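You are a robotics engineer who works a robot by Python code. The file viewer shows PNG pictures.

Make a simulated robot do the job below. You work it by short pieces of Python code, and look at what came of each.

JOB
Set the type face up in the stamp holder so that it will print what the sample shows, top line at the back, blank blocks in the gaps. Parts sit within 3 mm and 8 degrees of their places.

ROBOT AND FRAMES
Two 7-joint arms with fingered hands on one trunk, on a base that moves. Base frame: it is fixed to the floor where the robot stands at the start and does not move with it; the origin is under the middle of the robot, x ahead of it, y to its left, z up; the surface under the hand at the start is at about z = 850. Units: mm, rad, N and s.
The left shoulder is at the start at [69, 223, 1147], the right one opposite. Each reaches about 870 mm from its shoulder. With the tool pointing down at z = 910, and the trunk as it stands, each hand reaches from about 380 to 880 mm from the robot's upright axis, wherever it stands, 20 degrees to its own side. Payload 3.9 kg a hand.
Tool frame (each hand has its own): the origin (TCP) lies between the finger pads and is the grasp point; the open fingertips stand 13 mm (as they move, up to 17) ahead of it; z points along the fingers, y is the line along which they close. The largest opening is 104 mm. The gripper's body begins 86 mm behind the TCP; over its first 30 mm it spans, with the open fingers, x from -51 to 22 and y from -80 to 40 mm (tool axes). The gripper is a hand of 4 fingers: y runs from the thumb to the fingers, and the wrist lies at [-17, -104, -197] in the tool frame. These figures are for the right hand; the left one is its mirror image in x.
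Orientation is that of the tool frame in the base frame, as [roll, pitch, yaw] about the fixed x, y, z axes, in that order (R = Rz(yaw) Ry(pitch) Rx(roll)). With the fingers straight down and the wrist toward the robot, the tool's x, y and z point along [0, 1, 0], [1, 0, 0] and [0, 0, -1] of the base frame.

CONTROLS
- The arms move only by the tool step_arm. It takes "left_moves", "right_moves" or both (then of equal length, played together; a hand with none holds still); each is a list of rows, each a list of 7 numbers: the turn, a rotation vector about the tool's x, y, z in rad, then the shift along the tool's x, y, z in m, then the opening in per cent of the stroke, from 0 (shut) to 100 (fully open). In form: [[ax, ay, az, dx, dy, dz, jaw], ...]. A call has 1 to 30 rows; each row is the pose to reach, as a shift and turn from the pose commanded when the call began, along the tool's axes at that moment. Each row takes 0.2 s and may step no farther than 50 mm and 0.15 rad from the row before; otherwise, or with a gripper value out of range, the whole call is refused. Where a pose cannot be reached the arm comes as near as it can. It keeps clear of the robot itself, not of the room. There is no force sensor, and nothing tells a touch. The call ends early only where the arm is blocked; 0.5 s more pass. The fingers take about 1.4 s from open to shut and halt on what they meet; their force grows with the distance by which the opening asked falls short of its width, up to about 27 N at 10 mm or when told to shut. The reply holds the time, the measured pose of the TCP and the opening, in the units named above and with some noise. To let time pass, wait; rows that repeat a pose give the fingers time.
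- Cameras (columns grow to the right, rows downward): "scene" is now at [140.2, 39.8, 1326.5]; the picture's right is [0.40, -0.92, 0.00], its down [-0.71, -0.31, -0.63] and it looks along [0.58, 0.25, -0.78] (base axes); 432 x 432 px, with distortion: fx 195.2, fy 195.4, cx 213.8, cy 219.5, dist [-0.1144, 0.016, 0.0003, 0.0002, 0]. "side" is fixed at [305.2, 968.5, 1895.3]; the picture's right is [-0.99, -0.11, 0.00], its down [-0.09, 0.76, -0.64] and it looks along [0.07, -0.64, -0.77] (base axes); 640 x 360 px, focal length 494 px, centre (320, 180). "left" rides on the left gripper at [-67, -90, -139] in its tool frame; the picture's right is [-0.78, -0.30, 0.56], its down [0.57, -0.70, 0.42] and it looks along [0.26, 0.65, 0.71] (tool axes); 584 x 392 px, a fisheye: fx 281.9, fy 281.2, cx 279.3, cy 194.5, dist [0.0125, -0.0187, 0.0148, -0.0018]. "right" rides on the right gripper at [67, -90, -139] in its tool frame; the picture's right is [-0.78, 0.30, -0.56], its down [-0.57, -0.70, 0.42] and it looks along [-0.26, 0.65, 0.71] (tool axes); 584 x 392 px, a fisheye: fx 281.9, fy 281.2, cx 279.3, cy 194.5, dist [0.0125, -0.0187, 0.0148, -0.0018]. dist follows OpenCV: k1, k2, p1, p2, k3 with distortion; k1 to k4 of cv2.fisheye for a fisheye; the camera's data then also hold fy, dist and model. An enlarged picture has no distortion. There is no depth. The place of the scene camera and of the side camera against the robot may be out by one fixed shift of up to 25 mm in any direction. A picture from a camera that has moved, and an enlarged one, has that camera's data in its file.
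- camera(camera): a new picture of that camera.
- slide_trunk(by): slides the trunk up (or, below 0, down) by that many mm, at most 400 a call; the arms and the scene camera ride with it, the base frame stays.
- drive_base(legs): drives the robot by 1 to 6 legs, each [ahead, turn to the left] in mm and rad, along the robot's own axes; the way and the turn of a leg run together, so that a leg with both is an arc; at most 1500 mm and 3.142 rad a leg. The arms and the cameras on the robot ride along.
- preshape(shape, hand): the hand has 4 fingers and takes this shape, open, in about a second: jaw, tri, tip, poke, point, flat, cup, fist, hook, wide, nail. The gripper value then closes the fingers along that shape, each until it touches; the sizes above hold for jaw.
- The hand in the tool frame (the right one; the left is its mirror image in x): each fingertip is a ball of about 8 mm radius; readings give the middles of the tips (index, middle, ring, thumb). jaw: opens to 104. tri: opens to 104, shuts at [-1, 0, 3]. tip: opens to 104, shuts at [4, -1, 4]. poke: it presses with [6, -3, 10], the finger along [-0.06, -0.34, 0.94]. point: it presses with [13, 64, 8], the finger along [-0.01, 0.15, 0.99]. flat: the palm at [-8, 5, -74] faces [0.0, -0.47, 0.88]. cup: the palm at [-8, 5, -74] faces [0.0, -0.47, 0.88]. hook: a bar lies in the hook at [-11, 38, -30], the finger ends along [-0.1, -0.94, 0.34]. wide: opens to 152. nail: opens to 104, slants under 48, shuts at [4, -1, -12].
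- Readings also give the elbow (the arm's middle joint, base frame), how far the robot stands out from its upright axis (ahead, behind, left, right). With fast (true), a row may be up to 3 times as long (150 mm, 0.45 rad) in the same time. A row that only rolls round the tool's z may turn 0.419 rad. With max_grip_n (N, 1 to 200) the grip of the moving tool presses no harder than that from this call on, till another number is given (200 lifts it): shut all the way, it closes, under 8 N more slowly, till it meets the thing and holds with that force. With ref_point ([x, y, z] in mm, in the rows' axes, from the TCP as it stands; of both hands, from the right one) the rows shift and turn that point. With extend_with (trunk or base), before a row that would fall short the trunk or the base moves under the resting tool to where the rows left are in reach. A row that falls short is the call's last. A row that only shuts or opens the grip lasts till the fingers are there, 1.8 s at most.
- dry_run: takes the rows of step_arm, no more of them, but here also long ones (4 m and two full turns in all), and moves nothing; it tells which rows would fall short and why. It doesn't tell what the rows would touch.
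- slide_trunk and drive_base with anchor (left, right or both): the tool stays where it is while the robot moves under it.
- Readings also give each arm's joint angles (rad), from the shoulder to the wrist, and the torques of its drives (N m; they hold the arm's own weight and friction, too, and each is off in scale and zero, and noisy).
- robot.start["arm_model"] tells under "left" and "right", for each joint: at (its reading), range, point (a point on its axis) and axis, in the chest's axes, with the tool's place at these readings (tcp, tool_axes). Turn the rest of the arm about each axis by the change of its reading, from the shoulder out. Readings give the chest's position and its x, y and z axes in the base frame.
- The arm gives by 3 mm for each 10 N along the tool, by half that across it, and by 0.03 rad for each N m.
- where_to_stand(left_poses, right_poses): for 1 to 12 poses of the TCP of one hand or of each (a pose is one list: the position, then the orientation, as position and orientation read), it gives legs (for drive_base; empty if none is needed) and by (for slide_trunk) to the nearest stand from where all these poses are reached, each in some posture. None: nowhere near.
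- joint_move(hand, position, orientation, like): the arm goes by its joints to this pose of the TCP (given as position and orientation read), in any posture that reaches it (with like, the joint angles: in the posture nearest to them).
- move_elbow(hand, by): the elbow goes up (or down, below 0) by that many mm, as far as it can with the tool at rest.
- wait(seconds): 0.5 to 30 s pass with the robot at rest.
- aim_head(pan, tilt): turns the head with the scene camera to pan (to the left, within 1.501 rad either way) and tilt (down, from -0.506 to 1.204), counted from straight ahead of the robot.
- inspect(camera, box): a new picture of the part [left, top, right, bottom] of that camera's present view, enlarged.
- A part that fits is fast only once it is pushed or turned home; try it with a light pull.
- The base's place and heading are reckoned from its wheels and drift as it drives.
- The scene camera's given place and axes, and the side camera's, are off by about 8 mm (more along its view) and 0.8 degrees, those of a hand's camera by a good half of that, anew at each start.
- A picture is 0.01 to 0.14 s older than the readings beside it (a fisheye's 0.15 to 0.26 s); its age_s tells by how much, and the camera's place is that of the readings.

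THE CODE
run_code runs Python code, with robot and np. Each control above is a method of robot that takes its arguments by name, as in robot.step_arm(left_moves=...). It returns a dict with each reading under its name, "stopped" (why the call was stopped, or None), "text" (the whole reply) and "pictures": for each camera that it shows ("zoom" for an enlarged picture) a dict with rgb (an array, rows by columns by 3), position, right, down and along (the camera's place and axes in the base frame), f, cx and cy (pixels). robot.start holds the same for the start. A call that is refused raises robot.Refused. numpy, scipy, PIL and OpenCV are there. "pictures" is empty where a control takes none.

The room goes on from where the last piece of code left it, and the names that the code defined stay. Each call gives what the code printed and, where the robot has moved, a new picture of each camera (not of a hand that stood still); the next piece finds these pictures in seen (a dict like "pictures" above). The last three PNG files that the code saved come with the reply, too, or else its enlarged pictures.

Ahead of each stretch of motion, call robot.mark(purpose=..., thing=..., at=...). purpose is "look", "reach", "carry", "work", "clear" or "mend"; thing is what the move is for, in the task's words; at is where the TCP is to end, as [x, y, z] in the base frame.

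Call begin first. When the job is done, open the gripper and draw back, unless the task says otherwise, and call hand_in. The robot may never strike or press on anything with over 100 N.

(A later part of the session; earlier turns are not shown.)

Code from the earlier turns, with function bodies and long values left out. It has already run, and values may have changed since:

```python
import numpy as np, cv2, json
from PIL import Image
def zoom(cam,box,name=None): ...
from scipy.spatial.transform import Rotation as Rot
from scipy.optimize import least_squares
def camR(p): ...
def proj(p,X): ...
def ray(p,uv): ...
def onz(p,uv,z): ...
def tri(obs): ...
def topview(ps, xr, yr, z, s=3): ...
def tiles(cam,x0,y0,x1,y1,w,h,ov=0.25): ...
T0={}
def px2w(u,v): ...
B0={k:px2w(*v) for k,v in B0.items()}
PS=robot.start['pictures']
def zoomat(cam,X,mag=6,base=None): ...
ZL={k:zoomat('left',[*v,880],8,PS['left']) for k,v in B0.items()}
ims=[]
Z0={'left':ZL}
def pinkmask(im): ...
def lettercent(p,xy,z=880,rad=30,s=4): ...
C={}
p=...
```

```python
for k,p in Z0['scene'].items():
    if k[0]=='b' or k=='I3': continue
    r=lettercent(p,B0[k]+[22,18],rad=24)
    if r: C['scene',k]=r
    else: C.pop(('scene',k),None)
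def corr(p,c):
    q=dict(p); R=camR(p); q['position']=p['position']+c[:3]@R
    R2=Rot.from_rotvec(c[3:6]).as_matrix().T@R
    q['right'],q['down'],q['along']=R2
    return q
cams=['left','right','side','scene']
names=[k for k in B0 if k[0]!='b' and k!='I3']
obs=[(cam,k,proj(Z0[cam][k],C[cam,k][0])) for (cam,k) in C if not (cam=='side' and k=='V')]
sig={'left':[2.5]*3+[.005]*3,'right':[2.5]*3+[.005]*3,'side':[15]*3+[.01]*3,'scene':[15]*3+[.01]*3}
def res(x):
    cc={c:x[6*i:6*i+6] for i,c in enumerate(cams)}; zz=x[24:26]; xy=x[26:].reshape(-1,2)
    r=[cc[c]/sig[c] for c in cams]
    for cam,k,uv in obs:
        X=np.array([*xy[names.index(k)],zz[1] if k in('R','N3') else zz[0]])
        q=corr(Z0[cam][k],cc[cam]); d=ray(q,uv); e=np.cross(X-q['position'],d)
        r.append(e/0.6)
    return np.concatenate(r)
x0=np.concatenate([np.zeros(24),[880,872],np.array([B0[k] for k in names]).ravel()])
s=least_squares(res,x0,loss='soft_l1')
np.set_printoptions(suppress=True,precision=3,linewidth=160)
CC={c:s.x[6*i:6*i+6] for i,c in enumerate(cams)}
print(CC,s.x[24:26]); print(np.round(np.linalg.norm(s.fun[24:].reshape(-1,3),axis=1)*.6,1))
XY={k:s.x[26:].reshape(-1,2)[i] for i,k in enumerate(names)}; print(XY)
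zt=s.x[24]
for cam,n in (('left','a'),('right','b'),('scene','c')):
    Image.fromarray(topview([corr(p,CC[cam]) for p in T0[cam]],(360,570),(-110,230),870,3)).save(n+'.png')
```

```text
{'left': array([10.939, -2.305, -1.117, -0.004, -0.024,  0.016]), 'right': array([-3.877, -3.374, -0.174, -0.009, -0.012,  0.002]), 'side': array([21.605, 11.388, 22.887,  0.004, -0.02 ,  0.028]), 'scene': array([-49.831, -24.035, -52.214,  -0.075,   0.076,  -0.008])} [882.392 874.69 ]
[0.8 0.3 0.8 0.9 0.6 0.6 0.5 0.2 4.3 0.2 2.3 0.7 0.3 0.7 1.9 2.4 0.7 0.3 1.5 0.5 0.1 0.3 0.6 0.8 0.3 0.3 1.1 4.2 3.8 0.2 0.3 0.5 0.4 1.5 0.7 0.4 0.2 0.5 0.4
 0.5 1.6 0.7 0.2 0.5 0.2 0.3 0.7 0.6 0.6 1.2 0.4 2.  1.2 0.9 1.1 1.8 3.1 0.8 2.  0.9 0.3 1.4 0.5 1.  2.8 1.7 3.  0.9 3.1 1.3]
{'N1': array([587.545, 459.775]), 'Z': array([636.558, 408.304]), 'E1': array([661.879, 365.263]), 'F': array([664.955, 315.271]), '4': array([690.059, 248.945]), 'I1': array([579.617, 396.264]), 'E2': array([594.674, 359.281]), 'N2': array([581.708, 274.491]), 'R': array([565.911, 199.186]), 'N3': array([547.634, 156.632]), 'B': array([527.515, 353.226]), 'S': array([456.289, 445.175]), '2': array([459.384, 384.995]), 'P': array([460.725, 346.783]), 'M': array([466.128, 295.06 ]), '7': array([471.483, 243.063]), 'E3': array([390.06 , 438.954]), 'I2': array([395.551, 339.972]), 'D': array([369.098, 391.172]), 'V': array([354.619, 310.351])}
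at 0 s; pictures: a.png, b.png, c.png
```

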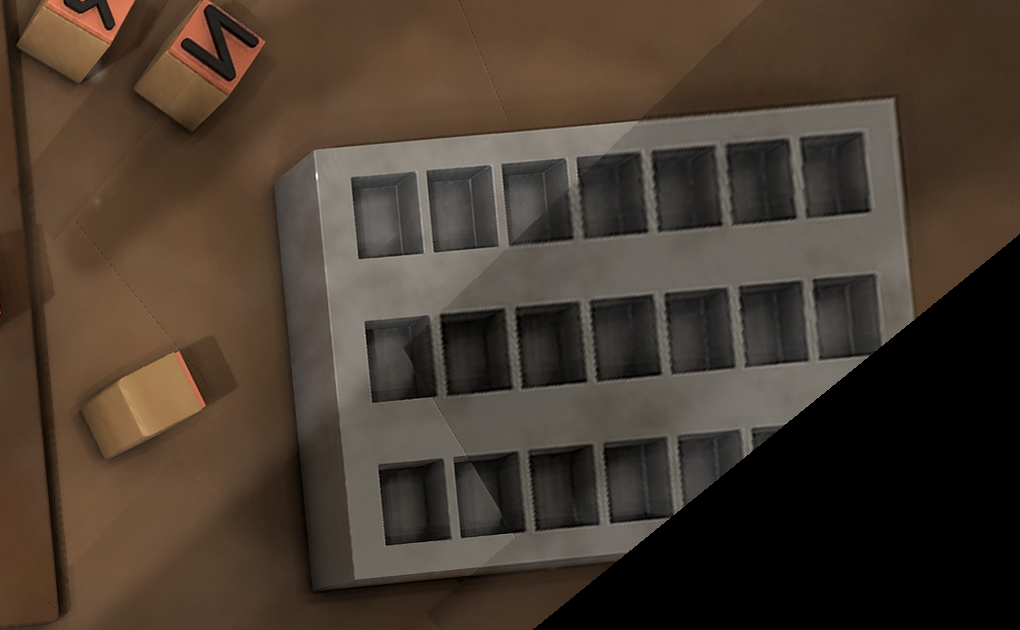

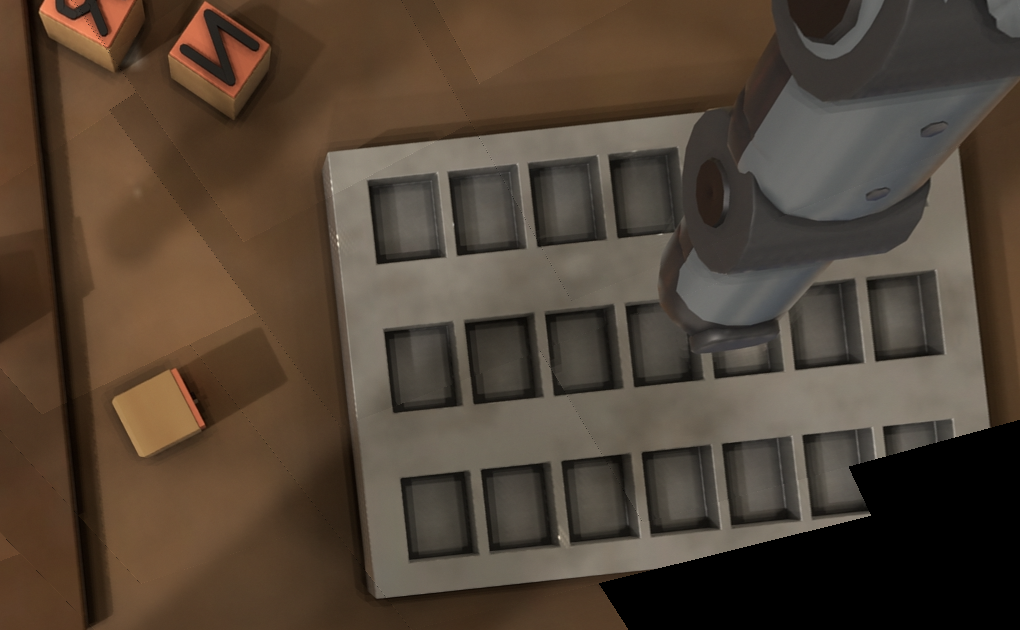

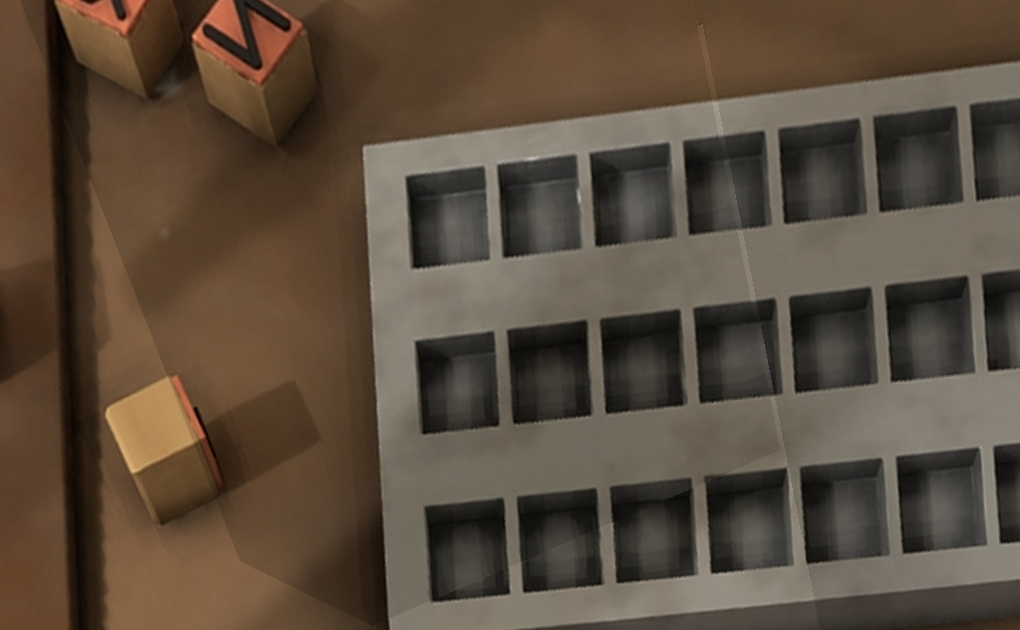

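```python
from scipy.ndimage import map_coordinates, gaussian_filter
_sm={}
def smooth(p):
    key=id(p['rgb'])
    if key not in _sm:
        if len(_sm)>150: _sm.clear()
        _sm[key]=(p['rgb'],cv2.GaussianBlur(p['rgb'].astype(np.float32),(0,0),0.9))
    return _sm[key][1]
def samp(im,uv):
    return cv2.remap(im,(uv[...,0]-.5).astype(np.float32),(uv[...,1]-.5).astype(np.float32),cv2.INTER_LINEAR,borderMode=cv2.BORDER_REPLICATE)
def pinkness(c):
    return (c[...,0]-1.28*c[...,1])
def findedges(p,X,D,N,kind,rng_mm,thr=3.0):
    """X points, D edge directions, N outward dirs (3D); kind: 0 any, 1 pink inside, 2 dark inside(pocket), 3 bright inside. returns ok, uv, n"""
    im=smooth(p); H,W=im.shape[:2]
    u=proj(p,X); t=proj(p,X+D*0.5)-u; t/=np.linalg.norm(t,axis=1,keepdims=True)+1e-9
    n=np.stack([t[:,1],-t[:,0]],1); sg=np.sign(((proj(p,X+N*0.5)-u)*n).sum(1)); sg[sg==0]=1; n*=sg[:,None]
    sc=p['f']/((X-p['position'])@np.asarray(p['along']))
    R=max(2.5,rng_mm*np.median(sc)); s=np.arange(-R-1,R+1.01,0.5)
    g=u[:,None,:]+s[None,:,None]*n[:,None,:]
    v=sum(samp(im,g+t[:,None,:]*a) for a in(-2,-1,0,1,2))/5
    dv=v[:,2:]-v[:,:-2]; s=s[1:-1]
    sco=np.linalg.norm(dv,axis=-1)/1.7
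    lum=dv.mean(-1)
    kind=np.broadcast_to(kind,(len(X),))
    sco=np.where((kind==1)[:,None],np.maximum(-dv[...,0],0)*(pinkness(v[:,1:-1])>8),sco)
    sco=np.where((kind==2)[:,None],np.maximum(lum,0),sco)
    sco=np.where((kind==3)[:,None],np.maximum(-lum,0),sco)
    w=sco*np.exp(-0.5*(s/R)**2)[None]
    i=np.clip(w.argmax(1),1,len(s)-2); a=np.arange(len(X))
    y0,y1,y2=sco[a,i-1],sco[a,i],sco[a,i+1]
    off=np.clip(0.5*(y0-y2)/(y0-2*y1+y2-1e-9),-1,1)
    e=u+(s[i]+0.5*off)[:,None]*n
    ok=(y1>thr)&(w.argmax(1)==i)&(e[:,0]>4)&(e[:,0]<W-4)&(e[:,1]>4)&(e[:,1]<H-4)&(sc>0)
    return ok,e,n,sc
def seg(a,b,nrm,kind,n=6,m=0.12):
    a=np.array(a,float);b=np.array(b,float); t=np.linspace(m,1-m,n)[:,None]
    d=(b-a)/np.linalg.norm(b-a)
    return a+(b-a)*t,np.tile(d,(n,1)),np.tile(np.array(nrm,float),(n,1)),np.full(n,kind)
def cat(L): return [np.concatenate([l[i] for l in L]) for i in range(4)]
DIM=dict(l=26.,w=21.,h=22.,t=2.,ins=0.4,hb=20.)
def blockedges(dim,vis,blank=False,top_only=False):
    # block frame: origin at the middle of the foot, x letter-up, z to the face. vis: sides +x,-x,+y,-y seen
    l,w=dim['l']/2,dim['w']/2; L=[]
    if blank: h=dim['hb']; a,b,z=l,w,h
    else: h=dim['h']; a,b,z=l-dim['ins'],w-dim['ins'],h+dim['t']
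    k=3 if blank else 1
    for j,(p0,p1,n) in enumerate((((a,-b),(a,b),(1,0)),((-a,-b),(-a,b),(-1,0)),((-a,b),(a,b),(0,1)),((-a,-b),(a,-b),(0,-1)))):
        L.append(seg((*p0,z),(*p1,z),(*n,0),k,7))
    if not top_only:
        for sx,ix in((1,0),(-1,1)):
            for sy,iy in((1,2),(-1,3)):
                if vis[ix] or vis[iy]:
                    nrm=(sx*vis[iy],sy*vis[ix],0) if vis[ix]!=vis[iy] else (sx,-sy,0)
                    L.append(seg((sx*l,sy*w,4),(sx*l,sy*w,h),nrm,3 if vis[ix]!=vis[iy] else 0,5))
    return cat(L)
def visible(p,R,t,dim=None):
    c=(p['position']-t)@R; d=np.linalg.norm(c)
    return [c[0]-13>0.08*d,-c[0]-13>0.08*d,c[1]-10.5>0.08*d,-c[1]-10.5>0.08*d]
HD=dict(pl=27.5,pw=22.5,px=48.,py=26.,ol=146.,ow=204.)
def holderedges(hd,skip=()):
    L=[]
    for i in range(3):
        for j in range(7):
            if (i,j) in skip: continue
            cx=(1-i)*hd['px']; cy=(j-3)*hd['py']; a,b=hd['pl']/2,hd['pw']/2
            for p0,p1,n in (((a,-b),(a,b),(1,0)),((-a,-b),(-a,b),(-1,0)),((-a,b),(a,b),(0,1)),((-a,-b),(a,-b),(0,-1))):
                L.append(seg((cx+p0[0],cy+p0[1],0),(cx+p1[0],cy+p1[1],0),(*n,0),2,4,0.18))
    a,b=hd['ol']/2,hd['ow']/2
    for p0,p1,n in (((a,-b),(a,b),(1,0)),((-a,-b),(-a,b),(-1,0)),((-a,b),(a,b),(0,1)),((-a,-b),(a,-b),(0,-1))):
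        L.append(seg((*p0,0),(*p1,0),(*n,0),0,24,0.03))
    return cat(L)
def Rz(a): return Rot.from_euler('z',a).as_matrix()
def draw(p,X,e=None,ok=None,im=None):
    im=p['rgb'].copy() if im is None else im
    for u in proj(p,X): cv2.circle(im,(int((u[0]-.5)*8),int((u[1]-.5)*8)),10,(0,255,0),-1,cv2.LINE_AA,3)
    if e is not None:
        for u in e[ok]: cv2.circle(im,(int((u[0]-.5)*8),int((u[1]-.5)*8)),7,(0,0,255),-1,cv2.LINE_AA,3)
    return im
def fitone(ps,model,pose,free=(0,1,3),rngs=(3,2,1.2,0.8),R0=None):
    pose=np.array(pose,float); free=list(free); R0=np.eye(3) if R0 is None else R0
    for rg in rngs:
        R=Rz(pose[3])@R0; M=[]
        for p in ps:
            X,D,N,K=model(p,R,pose[:3]); ok,e,n,sc=findedges(p,X@R.T+pose[:3],D@R.T,N@R.T,K,rg)
            M.append((p,X[ok],e[ok],n[ok],sc[ok]))
        def f(x):
            q=pose.copy(); q[free]=x; R=Rz(q[3])@R0
            return np.concatenate([((proj(p,X@R.T+q[:3])-e)*n).sum(1)/sc for p,X,e,n,sc in M])
        s=least_squares(f,pose[free],loss='cauchy',f_scale=max(0.2,rg/5),x_scale=[1 if i<3 else .05 for i in free]); pose[free]=s.x
    return pose,np.median(np.abs(s.fun)),len(s.fun)
YAW={'N1':5,'Z':-38,'E1':190,'F':-2,'4':-37,'I1':20,'E2':9.5,'N2':19.5,'R':61.5,'N3':56,'b1':1,'b2':9,'B':5,'b3':10,'S':10,'2':-12,'P':10,'M':-2,'7':11,'E3':189,'I2':-2,'D':63,'V':207}
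F1={}
for cam in cams:
    for k,p in Z0[cam].items():
        if k=='I3': continue
        bl=k[0]=='b'
        im=None
        if bl:
            off={'left':(0,-1),'right':(1,-4),'side':(-6,0),'scene':(22,18)}[cam]; xy=B0[k]+off
        elif (cam,k) in C: xy=C[cam,k][0][:2]
        else: xy=B0[k]+[0,-2]
        best=None
        for dx in(-3,0,3):
            for dy in(-3,0,3):
                r=fitone([p],lambda p,R,t:blockedges(DIM,visible(p,R,t),bl),[xy[0]+dx,xy[1]+dy,856 if not bl else 860,np.radians(YAW[k])])
                scv=r[1]/max(r[2],1)**2
                if r[2]>30 and (best is None or scv<best[0]): best=(scv,r)
        if best: F1[cam,k]=best[1]
for k in YAW: print(k,[(c,np.round(F1[c,k][0][:2],1).tolist(),round(np.degrees(F1[c,k][0][3]),1),round(F1[c,k][1],2)) for c in cams if (c,k) in F1])
ims=[]
for cam in cams:
    for k in('R','M','b3'):
        p=Z0[cam][k]
        if (cam,k) not in F1: ims.append(np.zeros((320,320,3),np.uint8)); continue
        po=F1[cam,k][0]; R=Rz(po[3]); X,D,N,K=blockedges(DIM,visible(p,R,po[:3]),k[0]=='b'); Xw=X@R.T+po[:3]
        ok,e,n,sc=findedges(p,Xw,D@R.T,N@R.T,K,1); im=draw(p,Xw,e,ok); c=proj(p,po[:3]+[0,0,12]); h=int(np.median(sc)*24)
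        ims.append(cv2.resize(cv2.getRectSubPix(im,(2*h,2*h),tuple(c)),(320,320)))
Image.fromarray(np.vstack([np.hstack(ims[i::3]) for i in range(3)])).save('a.png')
```

```text
numpy/_core/fromnumeric.py:3860: RuntimeWarning: Mean of empty slice.
  return _methods._mean(a, axis=axis, dtype=dtype,
numpy/_core/_methods.py:144: RuntimeWarning: invalid value encountered in scalar divide
  ret = ret.dtype.type(ret / rcount)
N1 [('left', [589.5, 461.0], np.float64(5.2), np.float64(0.23))]
Z [('left', [639.9, 408.3], np.float64(-38.8), np.float64(0.09))]
E1 [('left', [666.3, 364.5], np.float64(190.5), np.float64(0.19)), ('scene', [697.0, 391.2], np.float64(190.5), np.float64(0.12))]
F [('left', [671.3, 313.0], np.float64(-0.7), np.float64(0.22)), ('right', [670.6, 314.6], np.float64(-3.5), np.float64(0.15)), ('scene', [701.5, 339.0], np.float64(6.3), np.float64(0.43))]
4 [('left', [693.7, 249.8], np.float64(-37.5), np.float64(0.17)), ('scene', [725.3, 270.4], np.float64(-35.1), np.float64(0.21))]
I1 [('left', [582.5, 396.3], np.float64(20.7), np.float64(0.18))]
E2 [('left', [599.1, 358.0], np.float64(10.2), np.float64(0.25)), ('right', [596.7, 359.6], np.float64(7.3), np.float64(0.28))]
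N2 [('left', [586.2, 273.4], np.float64(20.6), np.float64(0.25))]
R [('left', [570.4, 198.2], np.float64(60.9), np.float64(0.05)), ('right', [569.7, 191.9], np.float64(61.8), np.float64(0.14)), ('scene', [589.0, 206.4], np.float64(64.3), np.float64(0.32))]
N3 [('left', [554.6, 156.3], np.float64(55.5), np.float64(0.05)), ('right', [554.7, 149.0], np.float64(55.6), np.float64(0.16))]
b1 [('left', [520.8, 454.0], np.float64(0.9), np.float64(0.15)), ('side', [522.1, 451.0], np.float64(5.3), np.float64(0.39))]
b2 [('left', [525.9, 402.5], np.float64(9.5), np.float64(0.09)), ('right', [521.4, 403.3], np.float64(10.6), np.float64(0.21))]
B [('left', [532.0, 351.6], np.float64(5.6), np.float64(0.21)), ('right', [527.4, 353.0], np.float64(6.2), np.float64(0.21))]
b3 [('left', [535.6, 300.8], np.float64(10.6), np.float64(0.19)), ('right', [533.0, 299.6], np.float64(10.2), np.float64(0.12)), ('scene', [555.5, 321.2], np.float64(9.7), np.float64(0.08))]
S [('left', [454.8, 448.1], np.float64(10.5), np.float64(0.22))]
2 [('left', [459.8, 386.6], np.float64(-9.4), np.float64(0.4)), ('side', [458.8, 379.9], np.float64(-9.6), np.float64(0.15))]
P [('left', [464.6, 345.2], np.float64(10.6), np.float64(0.22))]
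M [('left', [469.6, 294.0], np.float64(-0.6), np.float64(0.24)), ('right', [464.5, 293.4], np.float64(-0.9), np.float64(0.09))]
7 [('left', [474.7, 242.1], np.float64(10.8), np.float64(0.09))]
E3 [('left', [387.6, 441.5], np.float64(190.7), np.float64(0.25))]
I2 [('left', [397.5, 338.3], np.float64(-2.5), np.float64(0.13))]
D [('left', [367.4, 393.7], np.float64(66.7), np.float64(0.27)), ('side', [361.8, 386.1], np.float64(60.9), np.float64(0.17))]
V [('left', [356.7, 308.5], np.float64(207.7), np.float64(0.27))]
at 0 s; pictures: a.png
```

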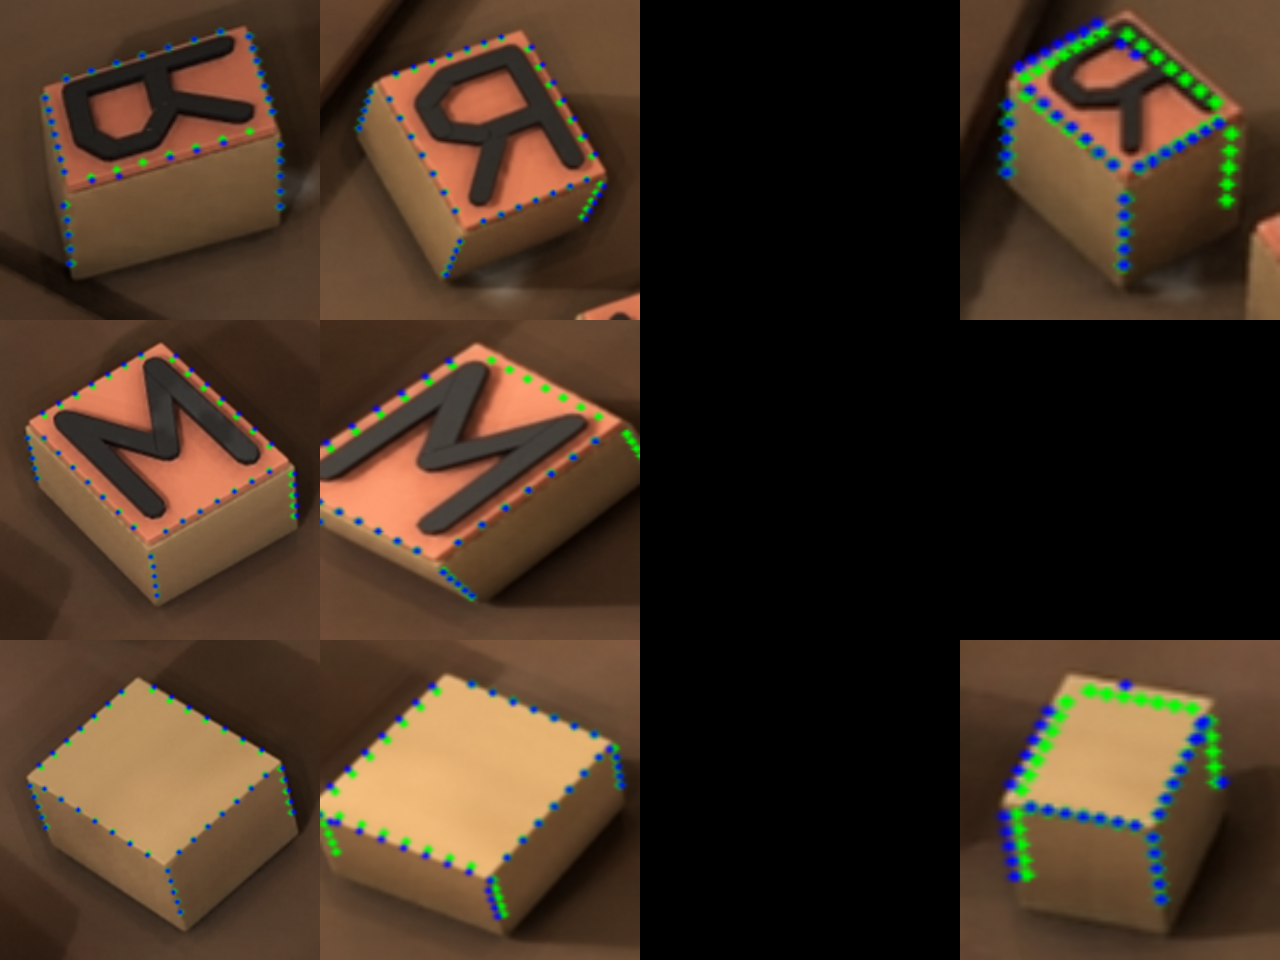

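```python
import warnings; warnings.filterwarnings('ignore')
def findedges(p,X,D,N,kind,rng_mm,thr=3.0):
    im=smooth(p); H,W=im.shape[:2]
    u=proj(p,X); t=proj(p,X+D*0.5)-u; t/=np.linalg.norm(t,axis=1,keepdims=True)+1e-9
    n=np.stack([t[:,1],-t[:,0]],1); sg=np.sign(((proj(p,X+N*0.5)-u)*n).sum(1)); sg[sg==0]=1; n*=sg[:,None]
    sc=p['f']/((X-p['position'])@np.asarray(p['along']))
    R=max(2.5,rng_mm*np.median(np.abs(sc))); s=np.arange(-R-1,R+1.01,0.5)
    g=u[:,None,:]+s[None,:,None]*n[:,None,:]
    v=sum(samp(im,g+t[:,None,:]*a) for a in(-2,-1,0,1,2))/5
    dv=v[:,2:]-v[:,:-2]; s=s[1:-1]
    sco=np.linalg.norm(dv,axis=-1)/1.7
    lum=dv.mean(-1)
    kind=np.broadcast_to(kind,(len(X),))
    pk=np.maximum(pinkness(v),5); dpk=np.maximum(pk[:,:-2]-pk[:,2:],0)
    sco=np.where((kind==1)[:,None],dpk,sco)
    sco=np.where((kind==2)[:,None],np.maximum(lum,0),sco)
    sco=np.where((kind==3)[:,None],np.maximum(-lum,0),sco)
    w=sco*np.exp(-0.5*(s/R)**2)[None]
    i0=w.argmax(1)
    lm=np.zeros_like(sco,bool); lm[:,1:-1]=(sco[:,1:-1]>=sco[:,:-2])&(sco[:,1:-1]>sco[:,2:])&(sco[:,1:-1]>np.maximum(0.4*sco.max(1,keepdims=True),thr))
    last=len(s)-1-lm[:,::-1].argmax(1)
    i0=np.where(kind==1,last,i0)
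    i=np.clip(i0,1,len(s)-2); a=np.arange(len(X))
    y0,y1,y2=sco[a,i-1],sco[a,i],sco[a,i+1]
    off=np.clip(0.5*(y0-y2)/(y0-2*y1+y2-1e-9),-1,1)
    e=u+(s[i]+0.5*off)[:,None]*n
    ok=(y1>np.where(kind==1,thr,thr*0.6))&(i0==i)&(e[:,0]>4)&(e[:,0]<W-4)&(e[:,1]>4)&(e[:,1]<H-4)&(sc>0)
    return ok,e,n,sc
def blockedges(dim,vis,blank=False,top_only=False,zlo=4):
    l,w=dim['l']/2,dim['w']/2; L=[]
    if blank: h=dim['hb']; a,b=l,w
    else: h=dim['h']; a,b=l-dim['ins'],w-dim['ins']
    k=3 if blank else 1
    for j,(p0,p1,n) in enumerate((((a,-b),(a,b),(1,0)),((-a,-b),(-a,b),(-1,0)),((-a,b),(a,b),(0,1)),((-a,-b),(a,-b),(0,-1)))):
        z=h if (blank or vis[j]) else h+dim['t']
        L.append(seg((*p0,z),(*p1,z),(*n,0),k,8,0.08))
    if not top_only:
        for sx,ix in((1,0),(-1,1)):
            for sy,iy in((1,2),(-1,3)):
                if vis[ix] or vis[iy]:
                    nrm=(sx*vis[iy],sy*vis[ix],0) if vis[ix]!=vis[iy] else (sx,-sy,0)
                    L.append(seg((sx*l,sy*w,h-16),(sx*l,sy*w,h),nrm,3 if vis[ix]!=vis[iy] else 0,5))
    return cat(L)
def visible(p,R,t,dim=None):
    c=(p['position']-t)@R; d=np.linalg.norm(c)
    return [bool(c[0]-13>0.0),bool(-c[0]-13>0.0),bool(c[1]-10.5>0.0),bool(-c[1]-10.5>0.0)]
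def slidez(p,pose,dz,h=24):
    q=np.array(pose,float); top=q[:3]+[0,0,h]; d=top-p['position']; top=top+d*dz/d[2]; q[:3]=top-[0,0,h]; return q
F1={}
for cam in cams:
    for k,p in Z0[cam].items():
        if k=='I3': continue
        bl=k[0]=='b'
        if bl:
            off={'left':(0,-1),'right':(1,-4),'side':(-6,0),'scene':(22,18)}[cam]; xy=B0[k]+off
        elif (cam,k) in C: xy=C[cam,k][0][:2]
        else: xy=B0[k]+[0,-2]
        best=None
        for dx,dy in((0,0),(3,0),(-3,0),(0,3),(0,-3)):
            po=slidez(p,[xy[0]+dx,xy[1]+dy,856 if not bl else 860,np.radians(YAW[k])],{'scene':35}.get(cam,8),24 if not bl else 20)
            try: r=fitone([p],lambda p,R,t:blockedges(DIM,visible(p,R,t),bl),po,free=(0,1,3) if cam=='side' else (0,1,2,3))
            except Exception as ex: continue
            scv=(r[1]+.05)/max(r[2],1)**3
            if r[2]>25 and (best is None or scv<best[0]): best=(scv,r)
        if best: F1[cam,k]=best[1]
for k in YAW: print(k,[(c,np.round(F1[c,k][0][:3],1).tolist(),round(float(np.degrees(F1[c,k][0][3])),1),round(float(F1[c,k][1]),2),F1[c,k][2]) for c in cams if (c,k) in F1])
def blockpic(p,t,R,bl,size=320,dim=None,rg=1):
    X,D,N,K=blockedges(dim or DIM,visible(p,R,t),bl); Xw=X@R.T+t
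    ok,e,n,sc=findedges(p,Xw,D@R.T,N@R.T,K,rg); im=draw(p,Xw,e,ok); c=proj(p,t+R@[0,0,14]); h=int(np.median(sc)*24)
    return cv2.resize(cv2.getRectSubPix(im,(2*h,2*h),tuple(c)),(size,size))
ims=[]
for cam in cams:
    for k in('R','N2','b3'):
        if (cam,k) not in F1: ims.append(np.zeros((320,320,3),np.uint8)); continue
        po=F1[cam,k][0]; ims.append(blockpic(Z0[cam][k],po[:3],Rz(po[3]),k[0]=='b'))
Image.fromarray(np.vstack([np.hstack(ims[i::3]) for i in range(3)])).save('a.png')
```

```text
N1 [('left', [582.8, 459.0, 865.3], 4.4, 0.06, 45), ('right', [624.5, 526.6, 782.7], 6.3, 0.09, 26), ('side', [588.1, 464.8, 864.0], 11.9, 0.15, 31)]
Z [('left', [631.2, 408.3, 865.7], -37.8, 0.04, 47), ('side', [637.9, 409.8, 864.0], -38.3, 0.13, 30)]
E1 [('left', [655.4, 365.3, 868.0], 190.0, 0.07, 47), ('scene', [628.9, 348.5, 912.7], 189.8, 0.08, 36)]
F [('left', [659.9, 315.6, 868.1], -2.3, 0.03, 40), ('right', [658.6, 307.5, 872.1], -1.8, 0.08, 47), ('scene', [651.1, 309.7, 898.4], -2.3, 0.06, 36)]
4 [('left', [683.2, 254.0, 866.1], -37.0, 0.03, 46), ('scene', [672.0, 248.3, 898.7], -36.8, 0.09, 47)]
I1 [('left', [575.2, 396.2, 866.4], 20.1, 0.06, 47), ('side', [578.2, 404.3, 864.0], 20.5, 0.13, 27)]
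E2 [('left', [590.5, 359.1, 867.6], 9.1, 0.05, 47), ('right', [644.9, 408.8, 770.5], 9.9, 0.08, 29)]
N2 [('left', [579.6, 275.9, 865.6], 19.4, 0.05, 47), ('side', [583.5, 268.0, 864.0], 110.0, 0.09, 26), ('scene', [557.0, 264.9, 908.6], 19.6, 0.11, 44)]
R [('left', [570.3, 198.3, 856.0], 60.8, 0.07, 47), ('right', [567.0, 191.0, 863.5], 61.1, 0.08, 47), ('scene', [546.0, 193.6, 896.9], 64.2, 0.22, 26)]
N3 [('left', [554.6, 156.3, 855.6], 55.4, 0.07, 43)]
b1 [('left', [516.3, 452.7, 868.1], 0.3, 0.03, 47), ('side', [519.0, 455.2, 868.0], 0.3, 0.1, 34)]
b2 [('left', [520.0, 402.7, 870.0], 9.1, 0.05, 45), ('side', [524.2, 402.6, 868.0], 9.6, 0.1, 34)]
B [('left', [526.8, 352.5, 865.2], 5.1, 0.04, 47), ('right', [558.0, 397.3, 774.7], 5.3, 0.05, 31)]
b3 [('left', [530.9, 302.6, 867.8], 10.0, 0.04, 47), ('side', [534.7, 297.5, 868.0], 9.6, 0.16, 36), ('scene', [519.8, 297.3, 899.6], 9.8, 0.06, 45)]
S [('left', [451.3, 446.4, 865.6], 10.2, 0.08, 47), ('side', [450.6, 447.2, 864.0], 10.7, 0.07, 28)]
2 [('left', [455.3, 386.6, 867.3], -12.5, 0.04, 47), ('side', [456.1, 384.4, 864.0], -12.2, 0.2, 36)]
P [('left', [460.9, 346.3, 865.5], 9.9, 0.07, 47), ('side', [460.8, 345.3, 864.0], 9.0, 0.45, 36)]
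M [('left', [465.4, 296.3, 866.2], -1.4, 0.05, 47)]
7 [('left', [470.8, 245.9, 865.2], 11.3, 0.04, 47)]
E3 [('left', [385.7, 440.0, 865.9], 189.5, 0.05, 47), ('side', [383.1, 440.8, 864.0], 189.3, 0.1, 29)]
I2 [('left', [395.4, 340.1, 865.8], -1.8, 0.06, 47), ('side', [392.5, 334.9, 864.0], -1.9, 0.12, 43)]
D [('left', [365.8, 393.5, 865.1], 63.1, 0.04, 47), ('side', [361.6, 391.8, 864.0], 62.3, 0.09, 31)]
V [('left', [355.3, 311.0, 865.9], 207.2, 0.05, 42)]
at 0 s; pictures: a.png
```

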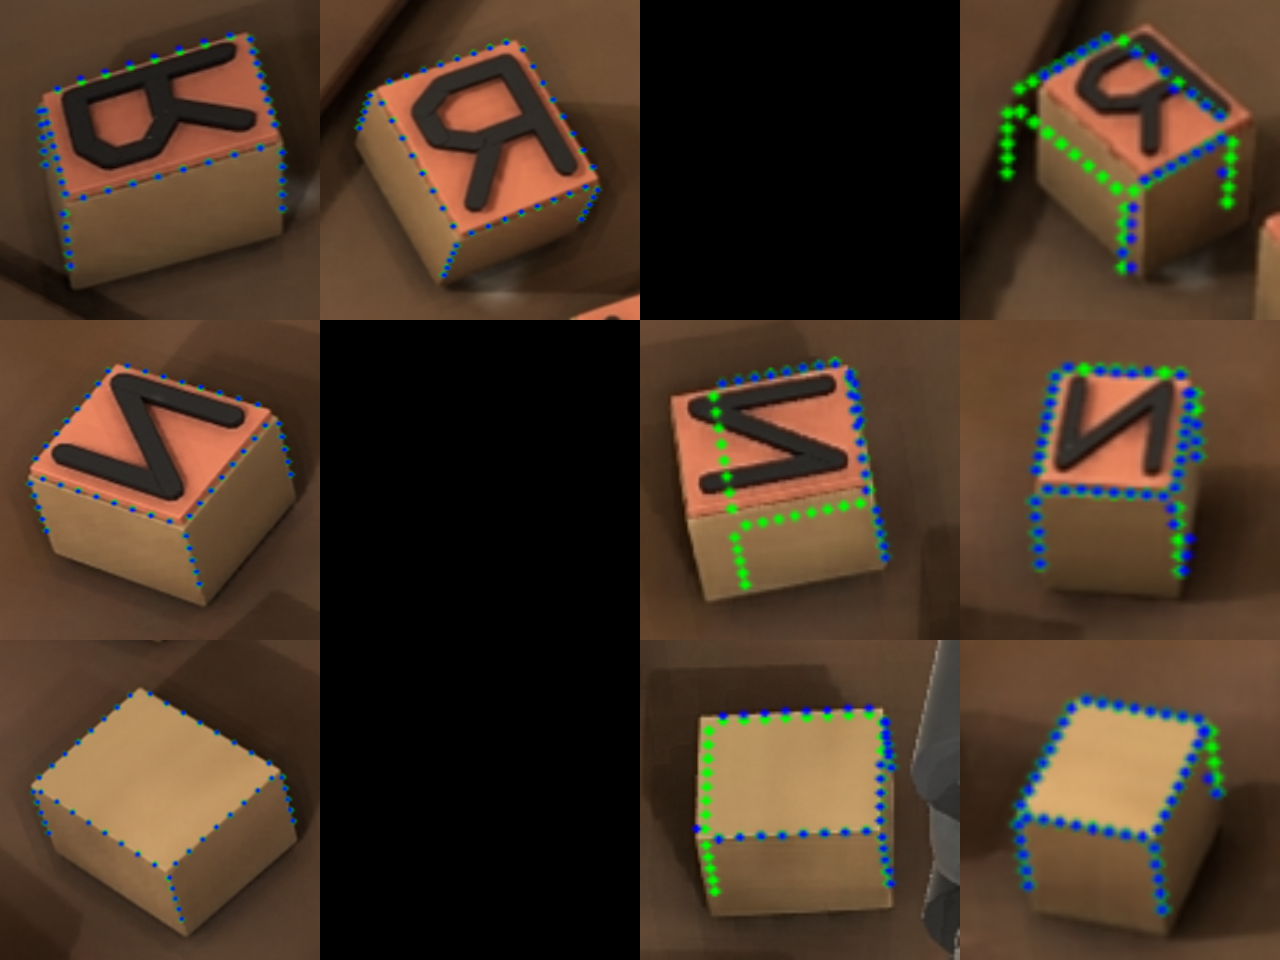

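```python
BP={k:F1['left',k][0].copy() for k in YAW}
for k in BP:
    bl=k[0]=='b'; zt_=(856. if k in('R','N3') else 866.)+(2 if bl else 0)
    BP[k]=slidez(ZL[k],BP[k],zt_-BP[k][2],20 if bl else 24)
# coarse: each other camera against left-based face centres
CC={'left':np.zeros(6)}
for cam in cams[1:]:
    ob=[(k,proj(Z0[cam][k],C[cam,k][0])) for k in names if (cam,k) in C and C[cam,k][1]*C[cam,k][2]>520]
    def f(c):
        return np.concatenate([c/sig[cam]]+[np.cross(BP[k][:3]+[0,0,23]-corr(Z0[cam][k],c)['position'],ray(corr(Z0[cam][k],c),uv))/1.0 for k,uv in ob])
    s=least_squares(f,np.zeros(6),loss='cauchy',f_scale=2); CC[cam]=s.x; print(cam,s.x,np.round(np.linalg.norm(s.fun[6:].reshape(-1,3),axis=1),1))
for cam,n in (('left','a'),('right','b'),('scene','c')):
    Image.fromarray(topview([corr(p,CC[cam]) for p in T0[cam]],(360,570),(-110,230),876,3)).save(n+'.png')
```

```text
right [-8.466 -3.944 -0.843 -0.    -0.009 -0.   ] [ 1.2  1.   0.8  2.   3.4  0.5  0.8  0.6 11.  10.6  1.   1.   1.   1.7]
side [76.18  34.951 49.244  0.023 -0.069  0.033] [0.2 1.  1.2 1.2 6.3 0.7 1.4 0.1 0.9 2.2 2.1 2.  1.2 2.6 2.8 0.7 4.2]
scene [-41.406 -42.159 -60.025  -0.096   0.063  -0.015] [2.1 0.5 2.  3.6 1.9 1.2 1.4 0.7 4.5 4.3 1.6 3.3 3.9 0.7 1.1 3.7 1.2 1.2 2.5]
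at 0 s; pictures: a.png, b.png, c.png
```

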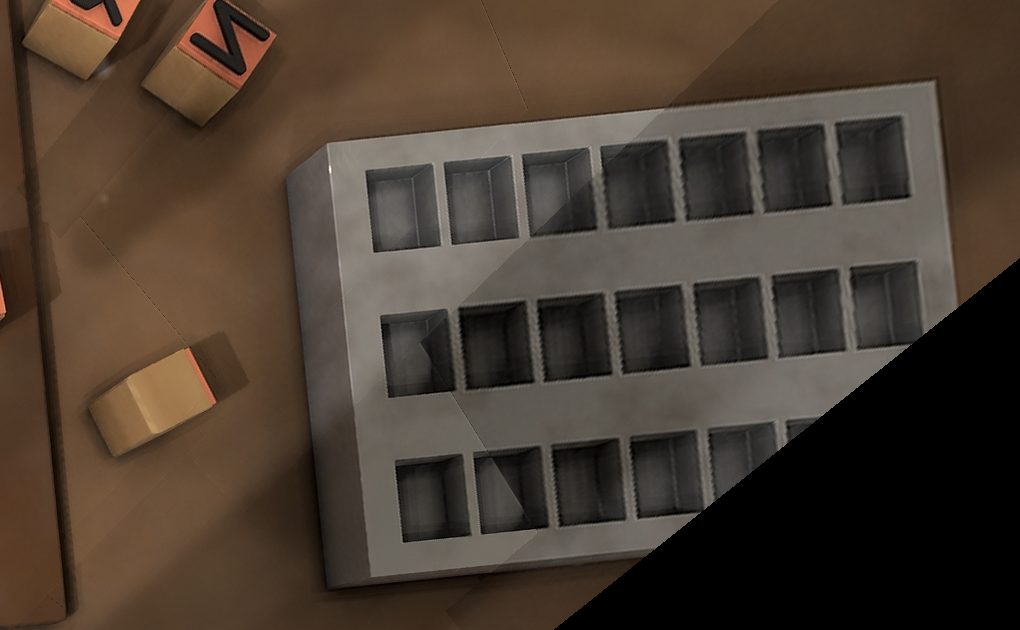

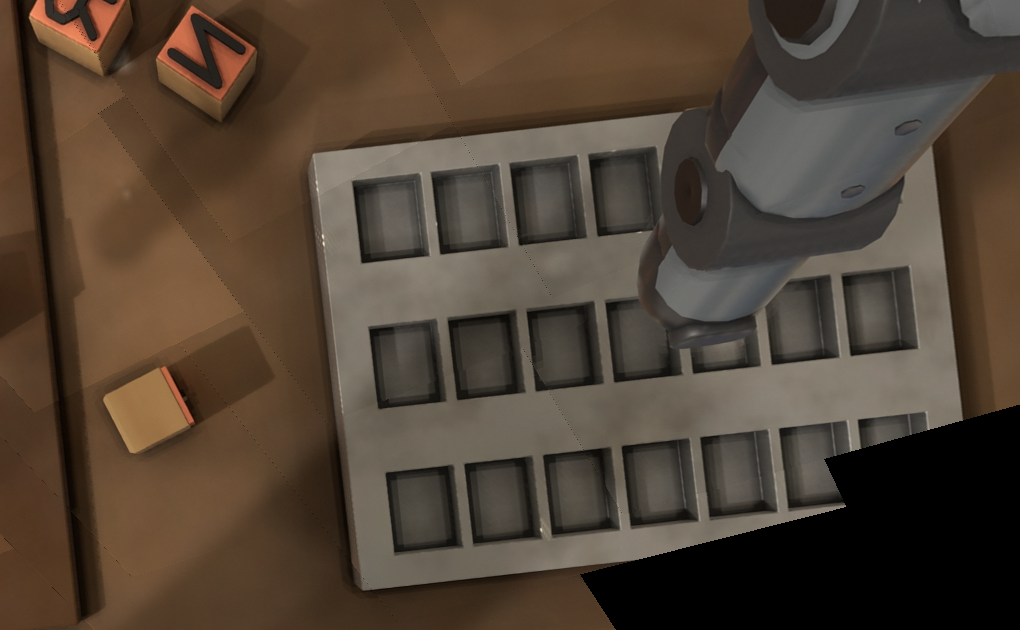

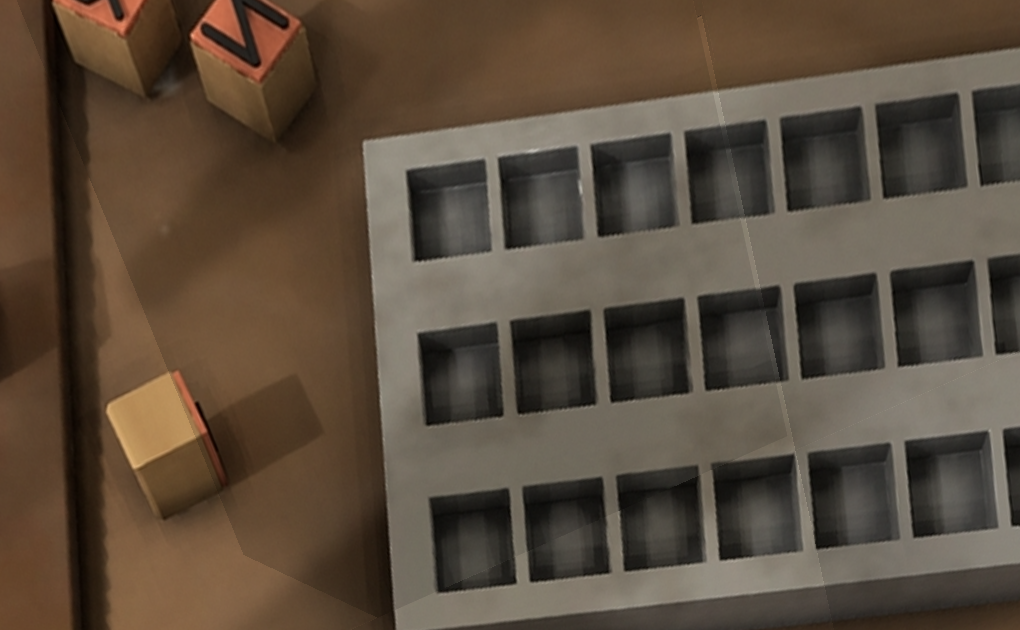

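```python
Image.fromarray(topview(T0['scene'],(330,720),(-80,480),880,2)).save('a.png')
Image.fromarray(topview([PS['scene']],(330,720),(-80,480),880,2)).save('b.png')
Image.fromarray(topview([PS['left']],(330,720),(-80,480),880,2)).save('c.png')
for cam in cams: print({a:b for a,b in Z0[cam]['M'].items() if a!='rgb'})
```

```text
{'position': array([ 299. ,  398.4, 1257. ]), 'right': array([-0.297, -0.776, -0.556]), 'down': array([-0.702,  0.572, -0.424]), 'along': array([ 0.648,  0.265, -0.715]), 'f': 1487.1, 'cx': -749.1, 'cy': 390.3, 'age_s': 0.225}
{'position': array([ 415.7,  149.7, 1230.7]), 'right': array([ 0.297, -0.775,  0.558]), 'down': array([-0.701, -0.574, -0.424]), 'along': array([ 0.649, -0.265, -0.713]), 'f': 723.3, 'cx': 1129.0, 'cy': 197.0, 'age_s': 0.204}
{'position': array([ 305.2,  968.5, 1895.3]), 'right': array([-0.994, -0.111,  0.   ]), 'down': array([-0.085,  0.76 , -0.644]), 'along': array([ 0.072, -0.64 , -0.765]), 'f': 2958.0, 'cx': 538.3, 'cy': -125.0, 'age_s': 0.047}
{'position': array([ 140.2,   39.8, 1326.5]), 'right': array([ 0.403, -0.915,  0.   ]), 'down': array([-0.711, -0.314, -0.629]), 'along': array([ 0.576,  0.254, -0.777]), 'f': 1145.2, 'cx': 412.8, 'cy': 285.3, 'age_s': 0.04}
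at 0 s; pictures: a.png, b.png, c.png
```

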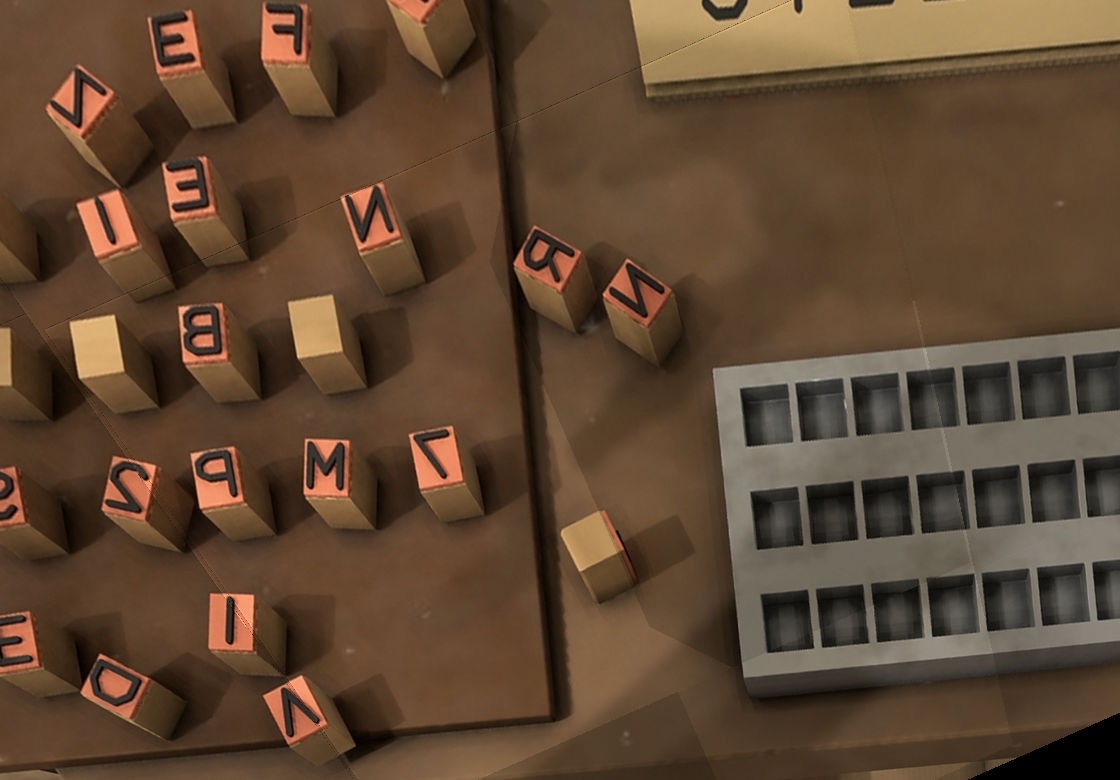

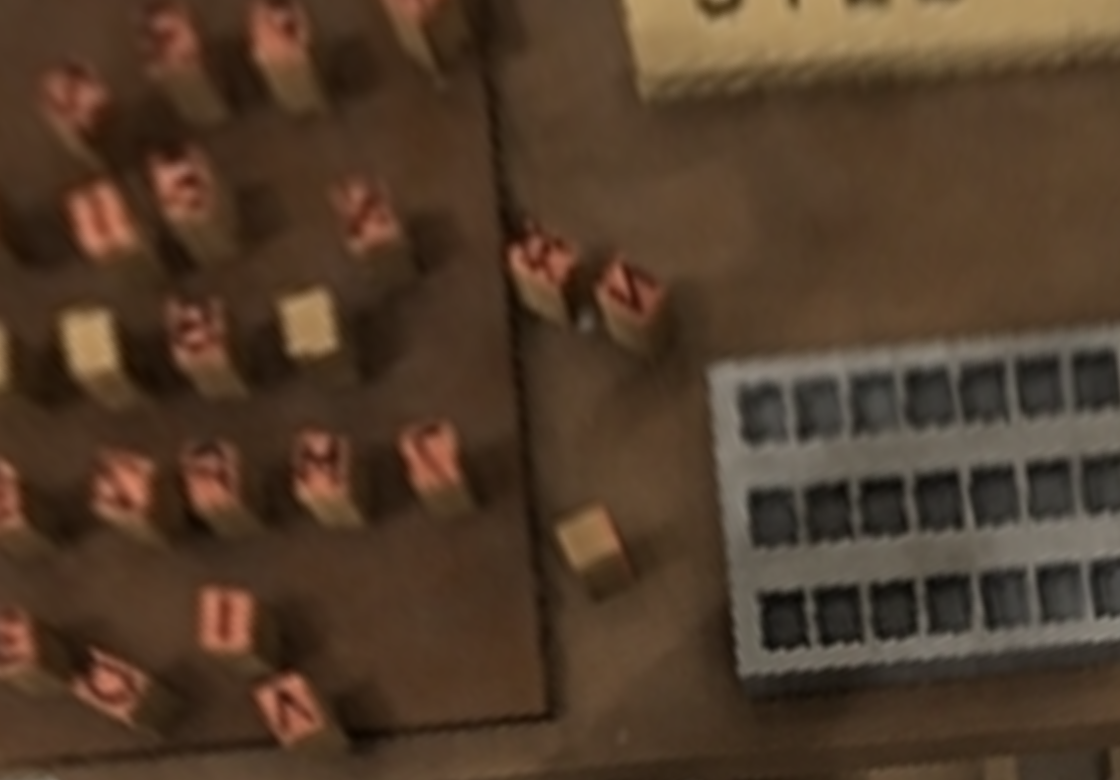

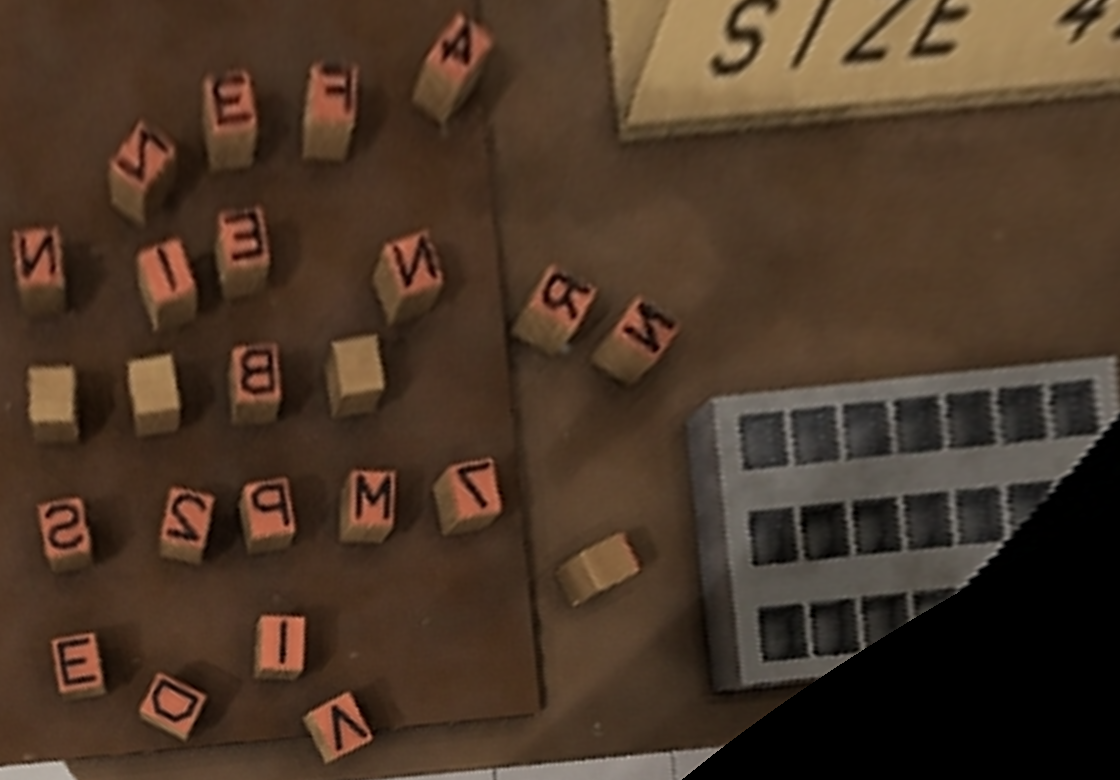

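```python
for cam in cams[1:]:
    ob=[(k,proj(Z0[cam][k],C[cam,k][0])) for k in names if (cam,k) in C and C[cam,k][1]*C[cam,k][2]>520 and k not in('R','N3')]
    def f(c):
        return np.concatenate([c/sig[cam]]+[np.cross(BP[k][:3]+[0,0,23]-corr(Z0[cam][k],c)['position'],ray(corr(Z0[cam][k],c),uv))/1.5 for k,uv in ob])
    s=least_squares(f,np.zeros(6),x_scale=sig[cam]); CC[cam]=s.x; print(cam,s.x,np.round(np.linalg.norm(s.fun[6:].reshape(-1,3),axis=1),1),[k for k,_ in ob])
for cam,n in (('side','a'),('right','b'),('scene','c')):
    im=topview([corr(p,CC[cam]) for p in T0[cam]],(330,720),(-80,480),889,2).copy()
    for k,v in BP.items(): cv2.circle(im,(int((480-v[1])*2),int((720-v[0])*2)),3,(0,255,0),-1)
    Image.fromarray(im).save(n+'.png')
```

```text
right [-7.759 -2.979 -0.861 -0.    -0.011  0.002] [0.7 0.7 0.5 1.3 2.2 0.3 0.6 0.3 0.8 0.9 0.7 1.2] ['N1', 'Z', 'E1', 'F', '4', 'I1', 'E2', 'N2', 'B', 'P', 'M', '7']
side [11.043  9.847 20.559  0.006 -0.01   0.02 ] [2.2 1.6 1.2 1.5 1.8 0.9 1.3 1.9 1.7 1.8 0.8 2.3 1.8 1.9 2.6] ['N1', 'Z', 'E1', 'F', '4', 'I1', 'E2', 'N2', 'B', 'S', '2', 'P', 'E3', 'I2', 'D']
scene [-27.65  -12.39  -44.74   -0.056   0.038   0.006] [2.  1.7 1.9 3.3 0.7 1.6 1.4 1.3 1.1 3.3 3.  0.6 1.9 3.5 0.5 1.4 2.8] ['N1', 'Z', 'E1', 'F', '4', 'I1', 'E2', 'N2', 'B', 'S', '2', 'P', 'M', '7', 'I2', 'D', 'V']
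at 0 s; pictures: a.png, b.png, c.png
```

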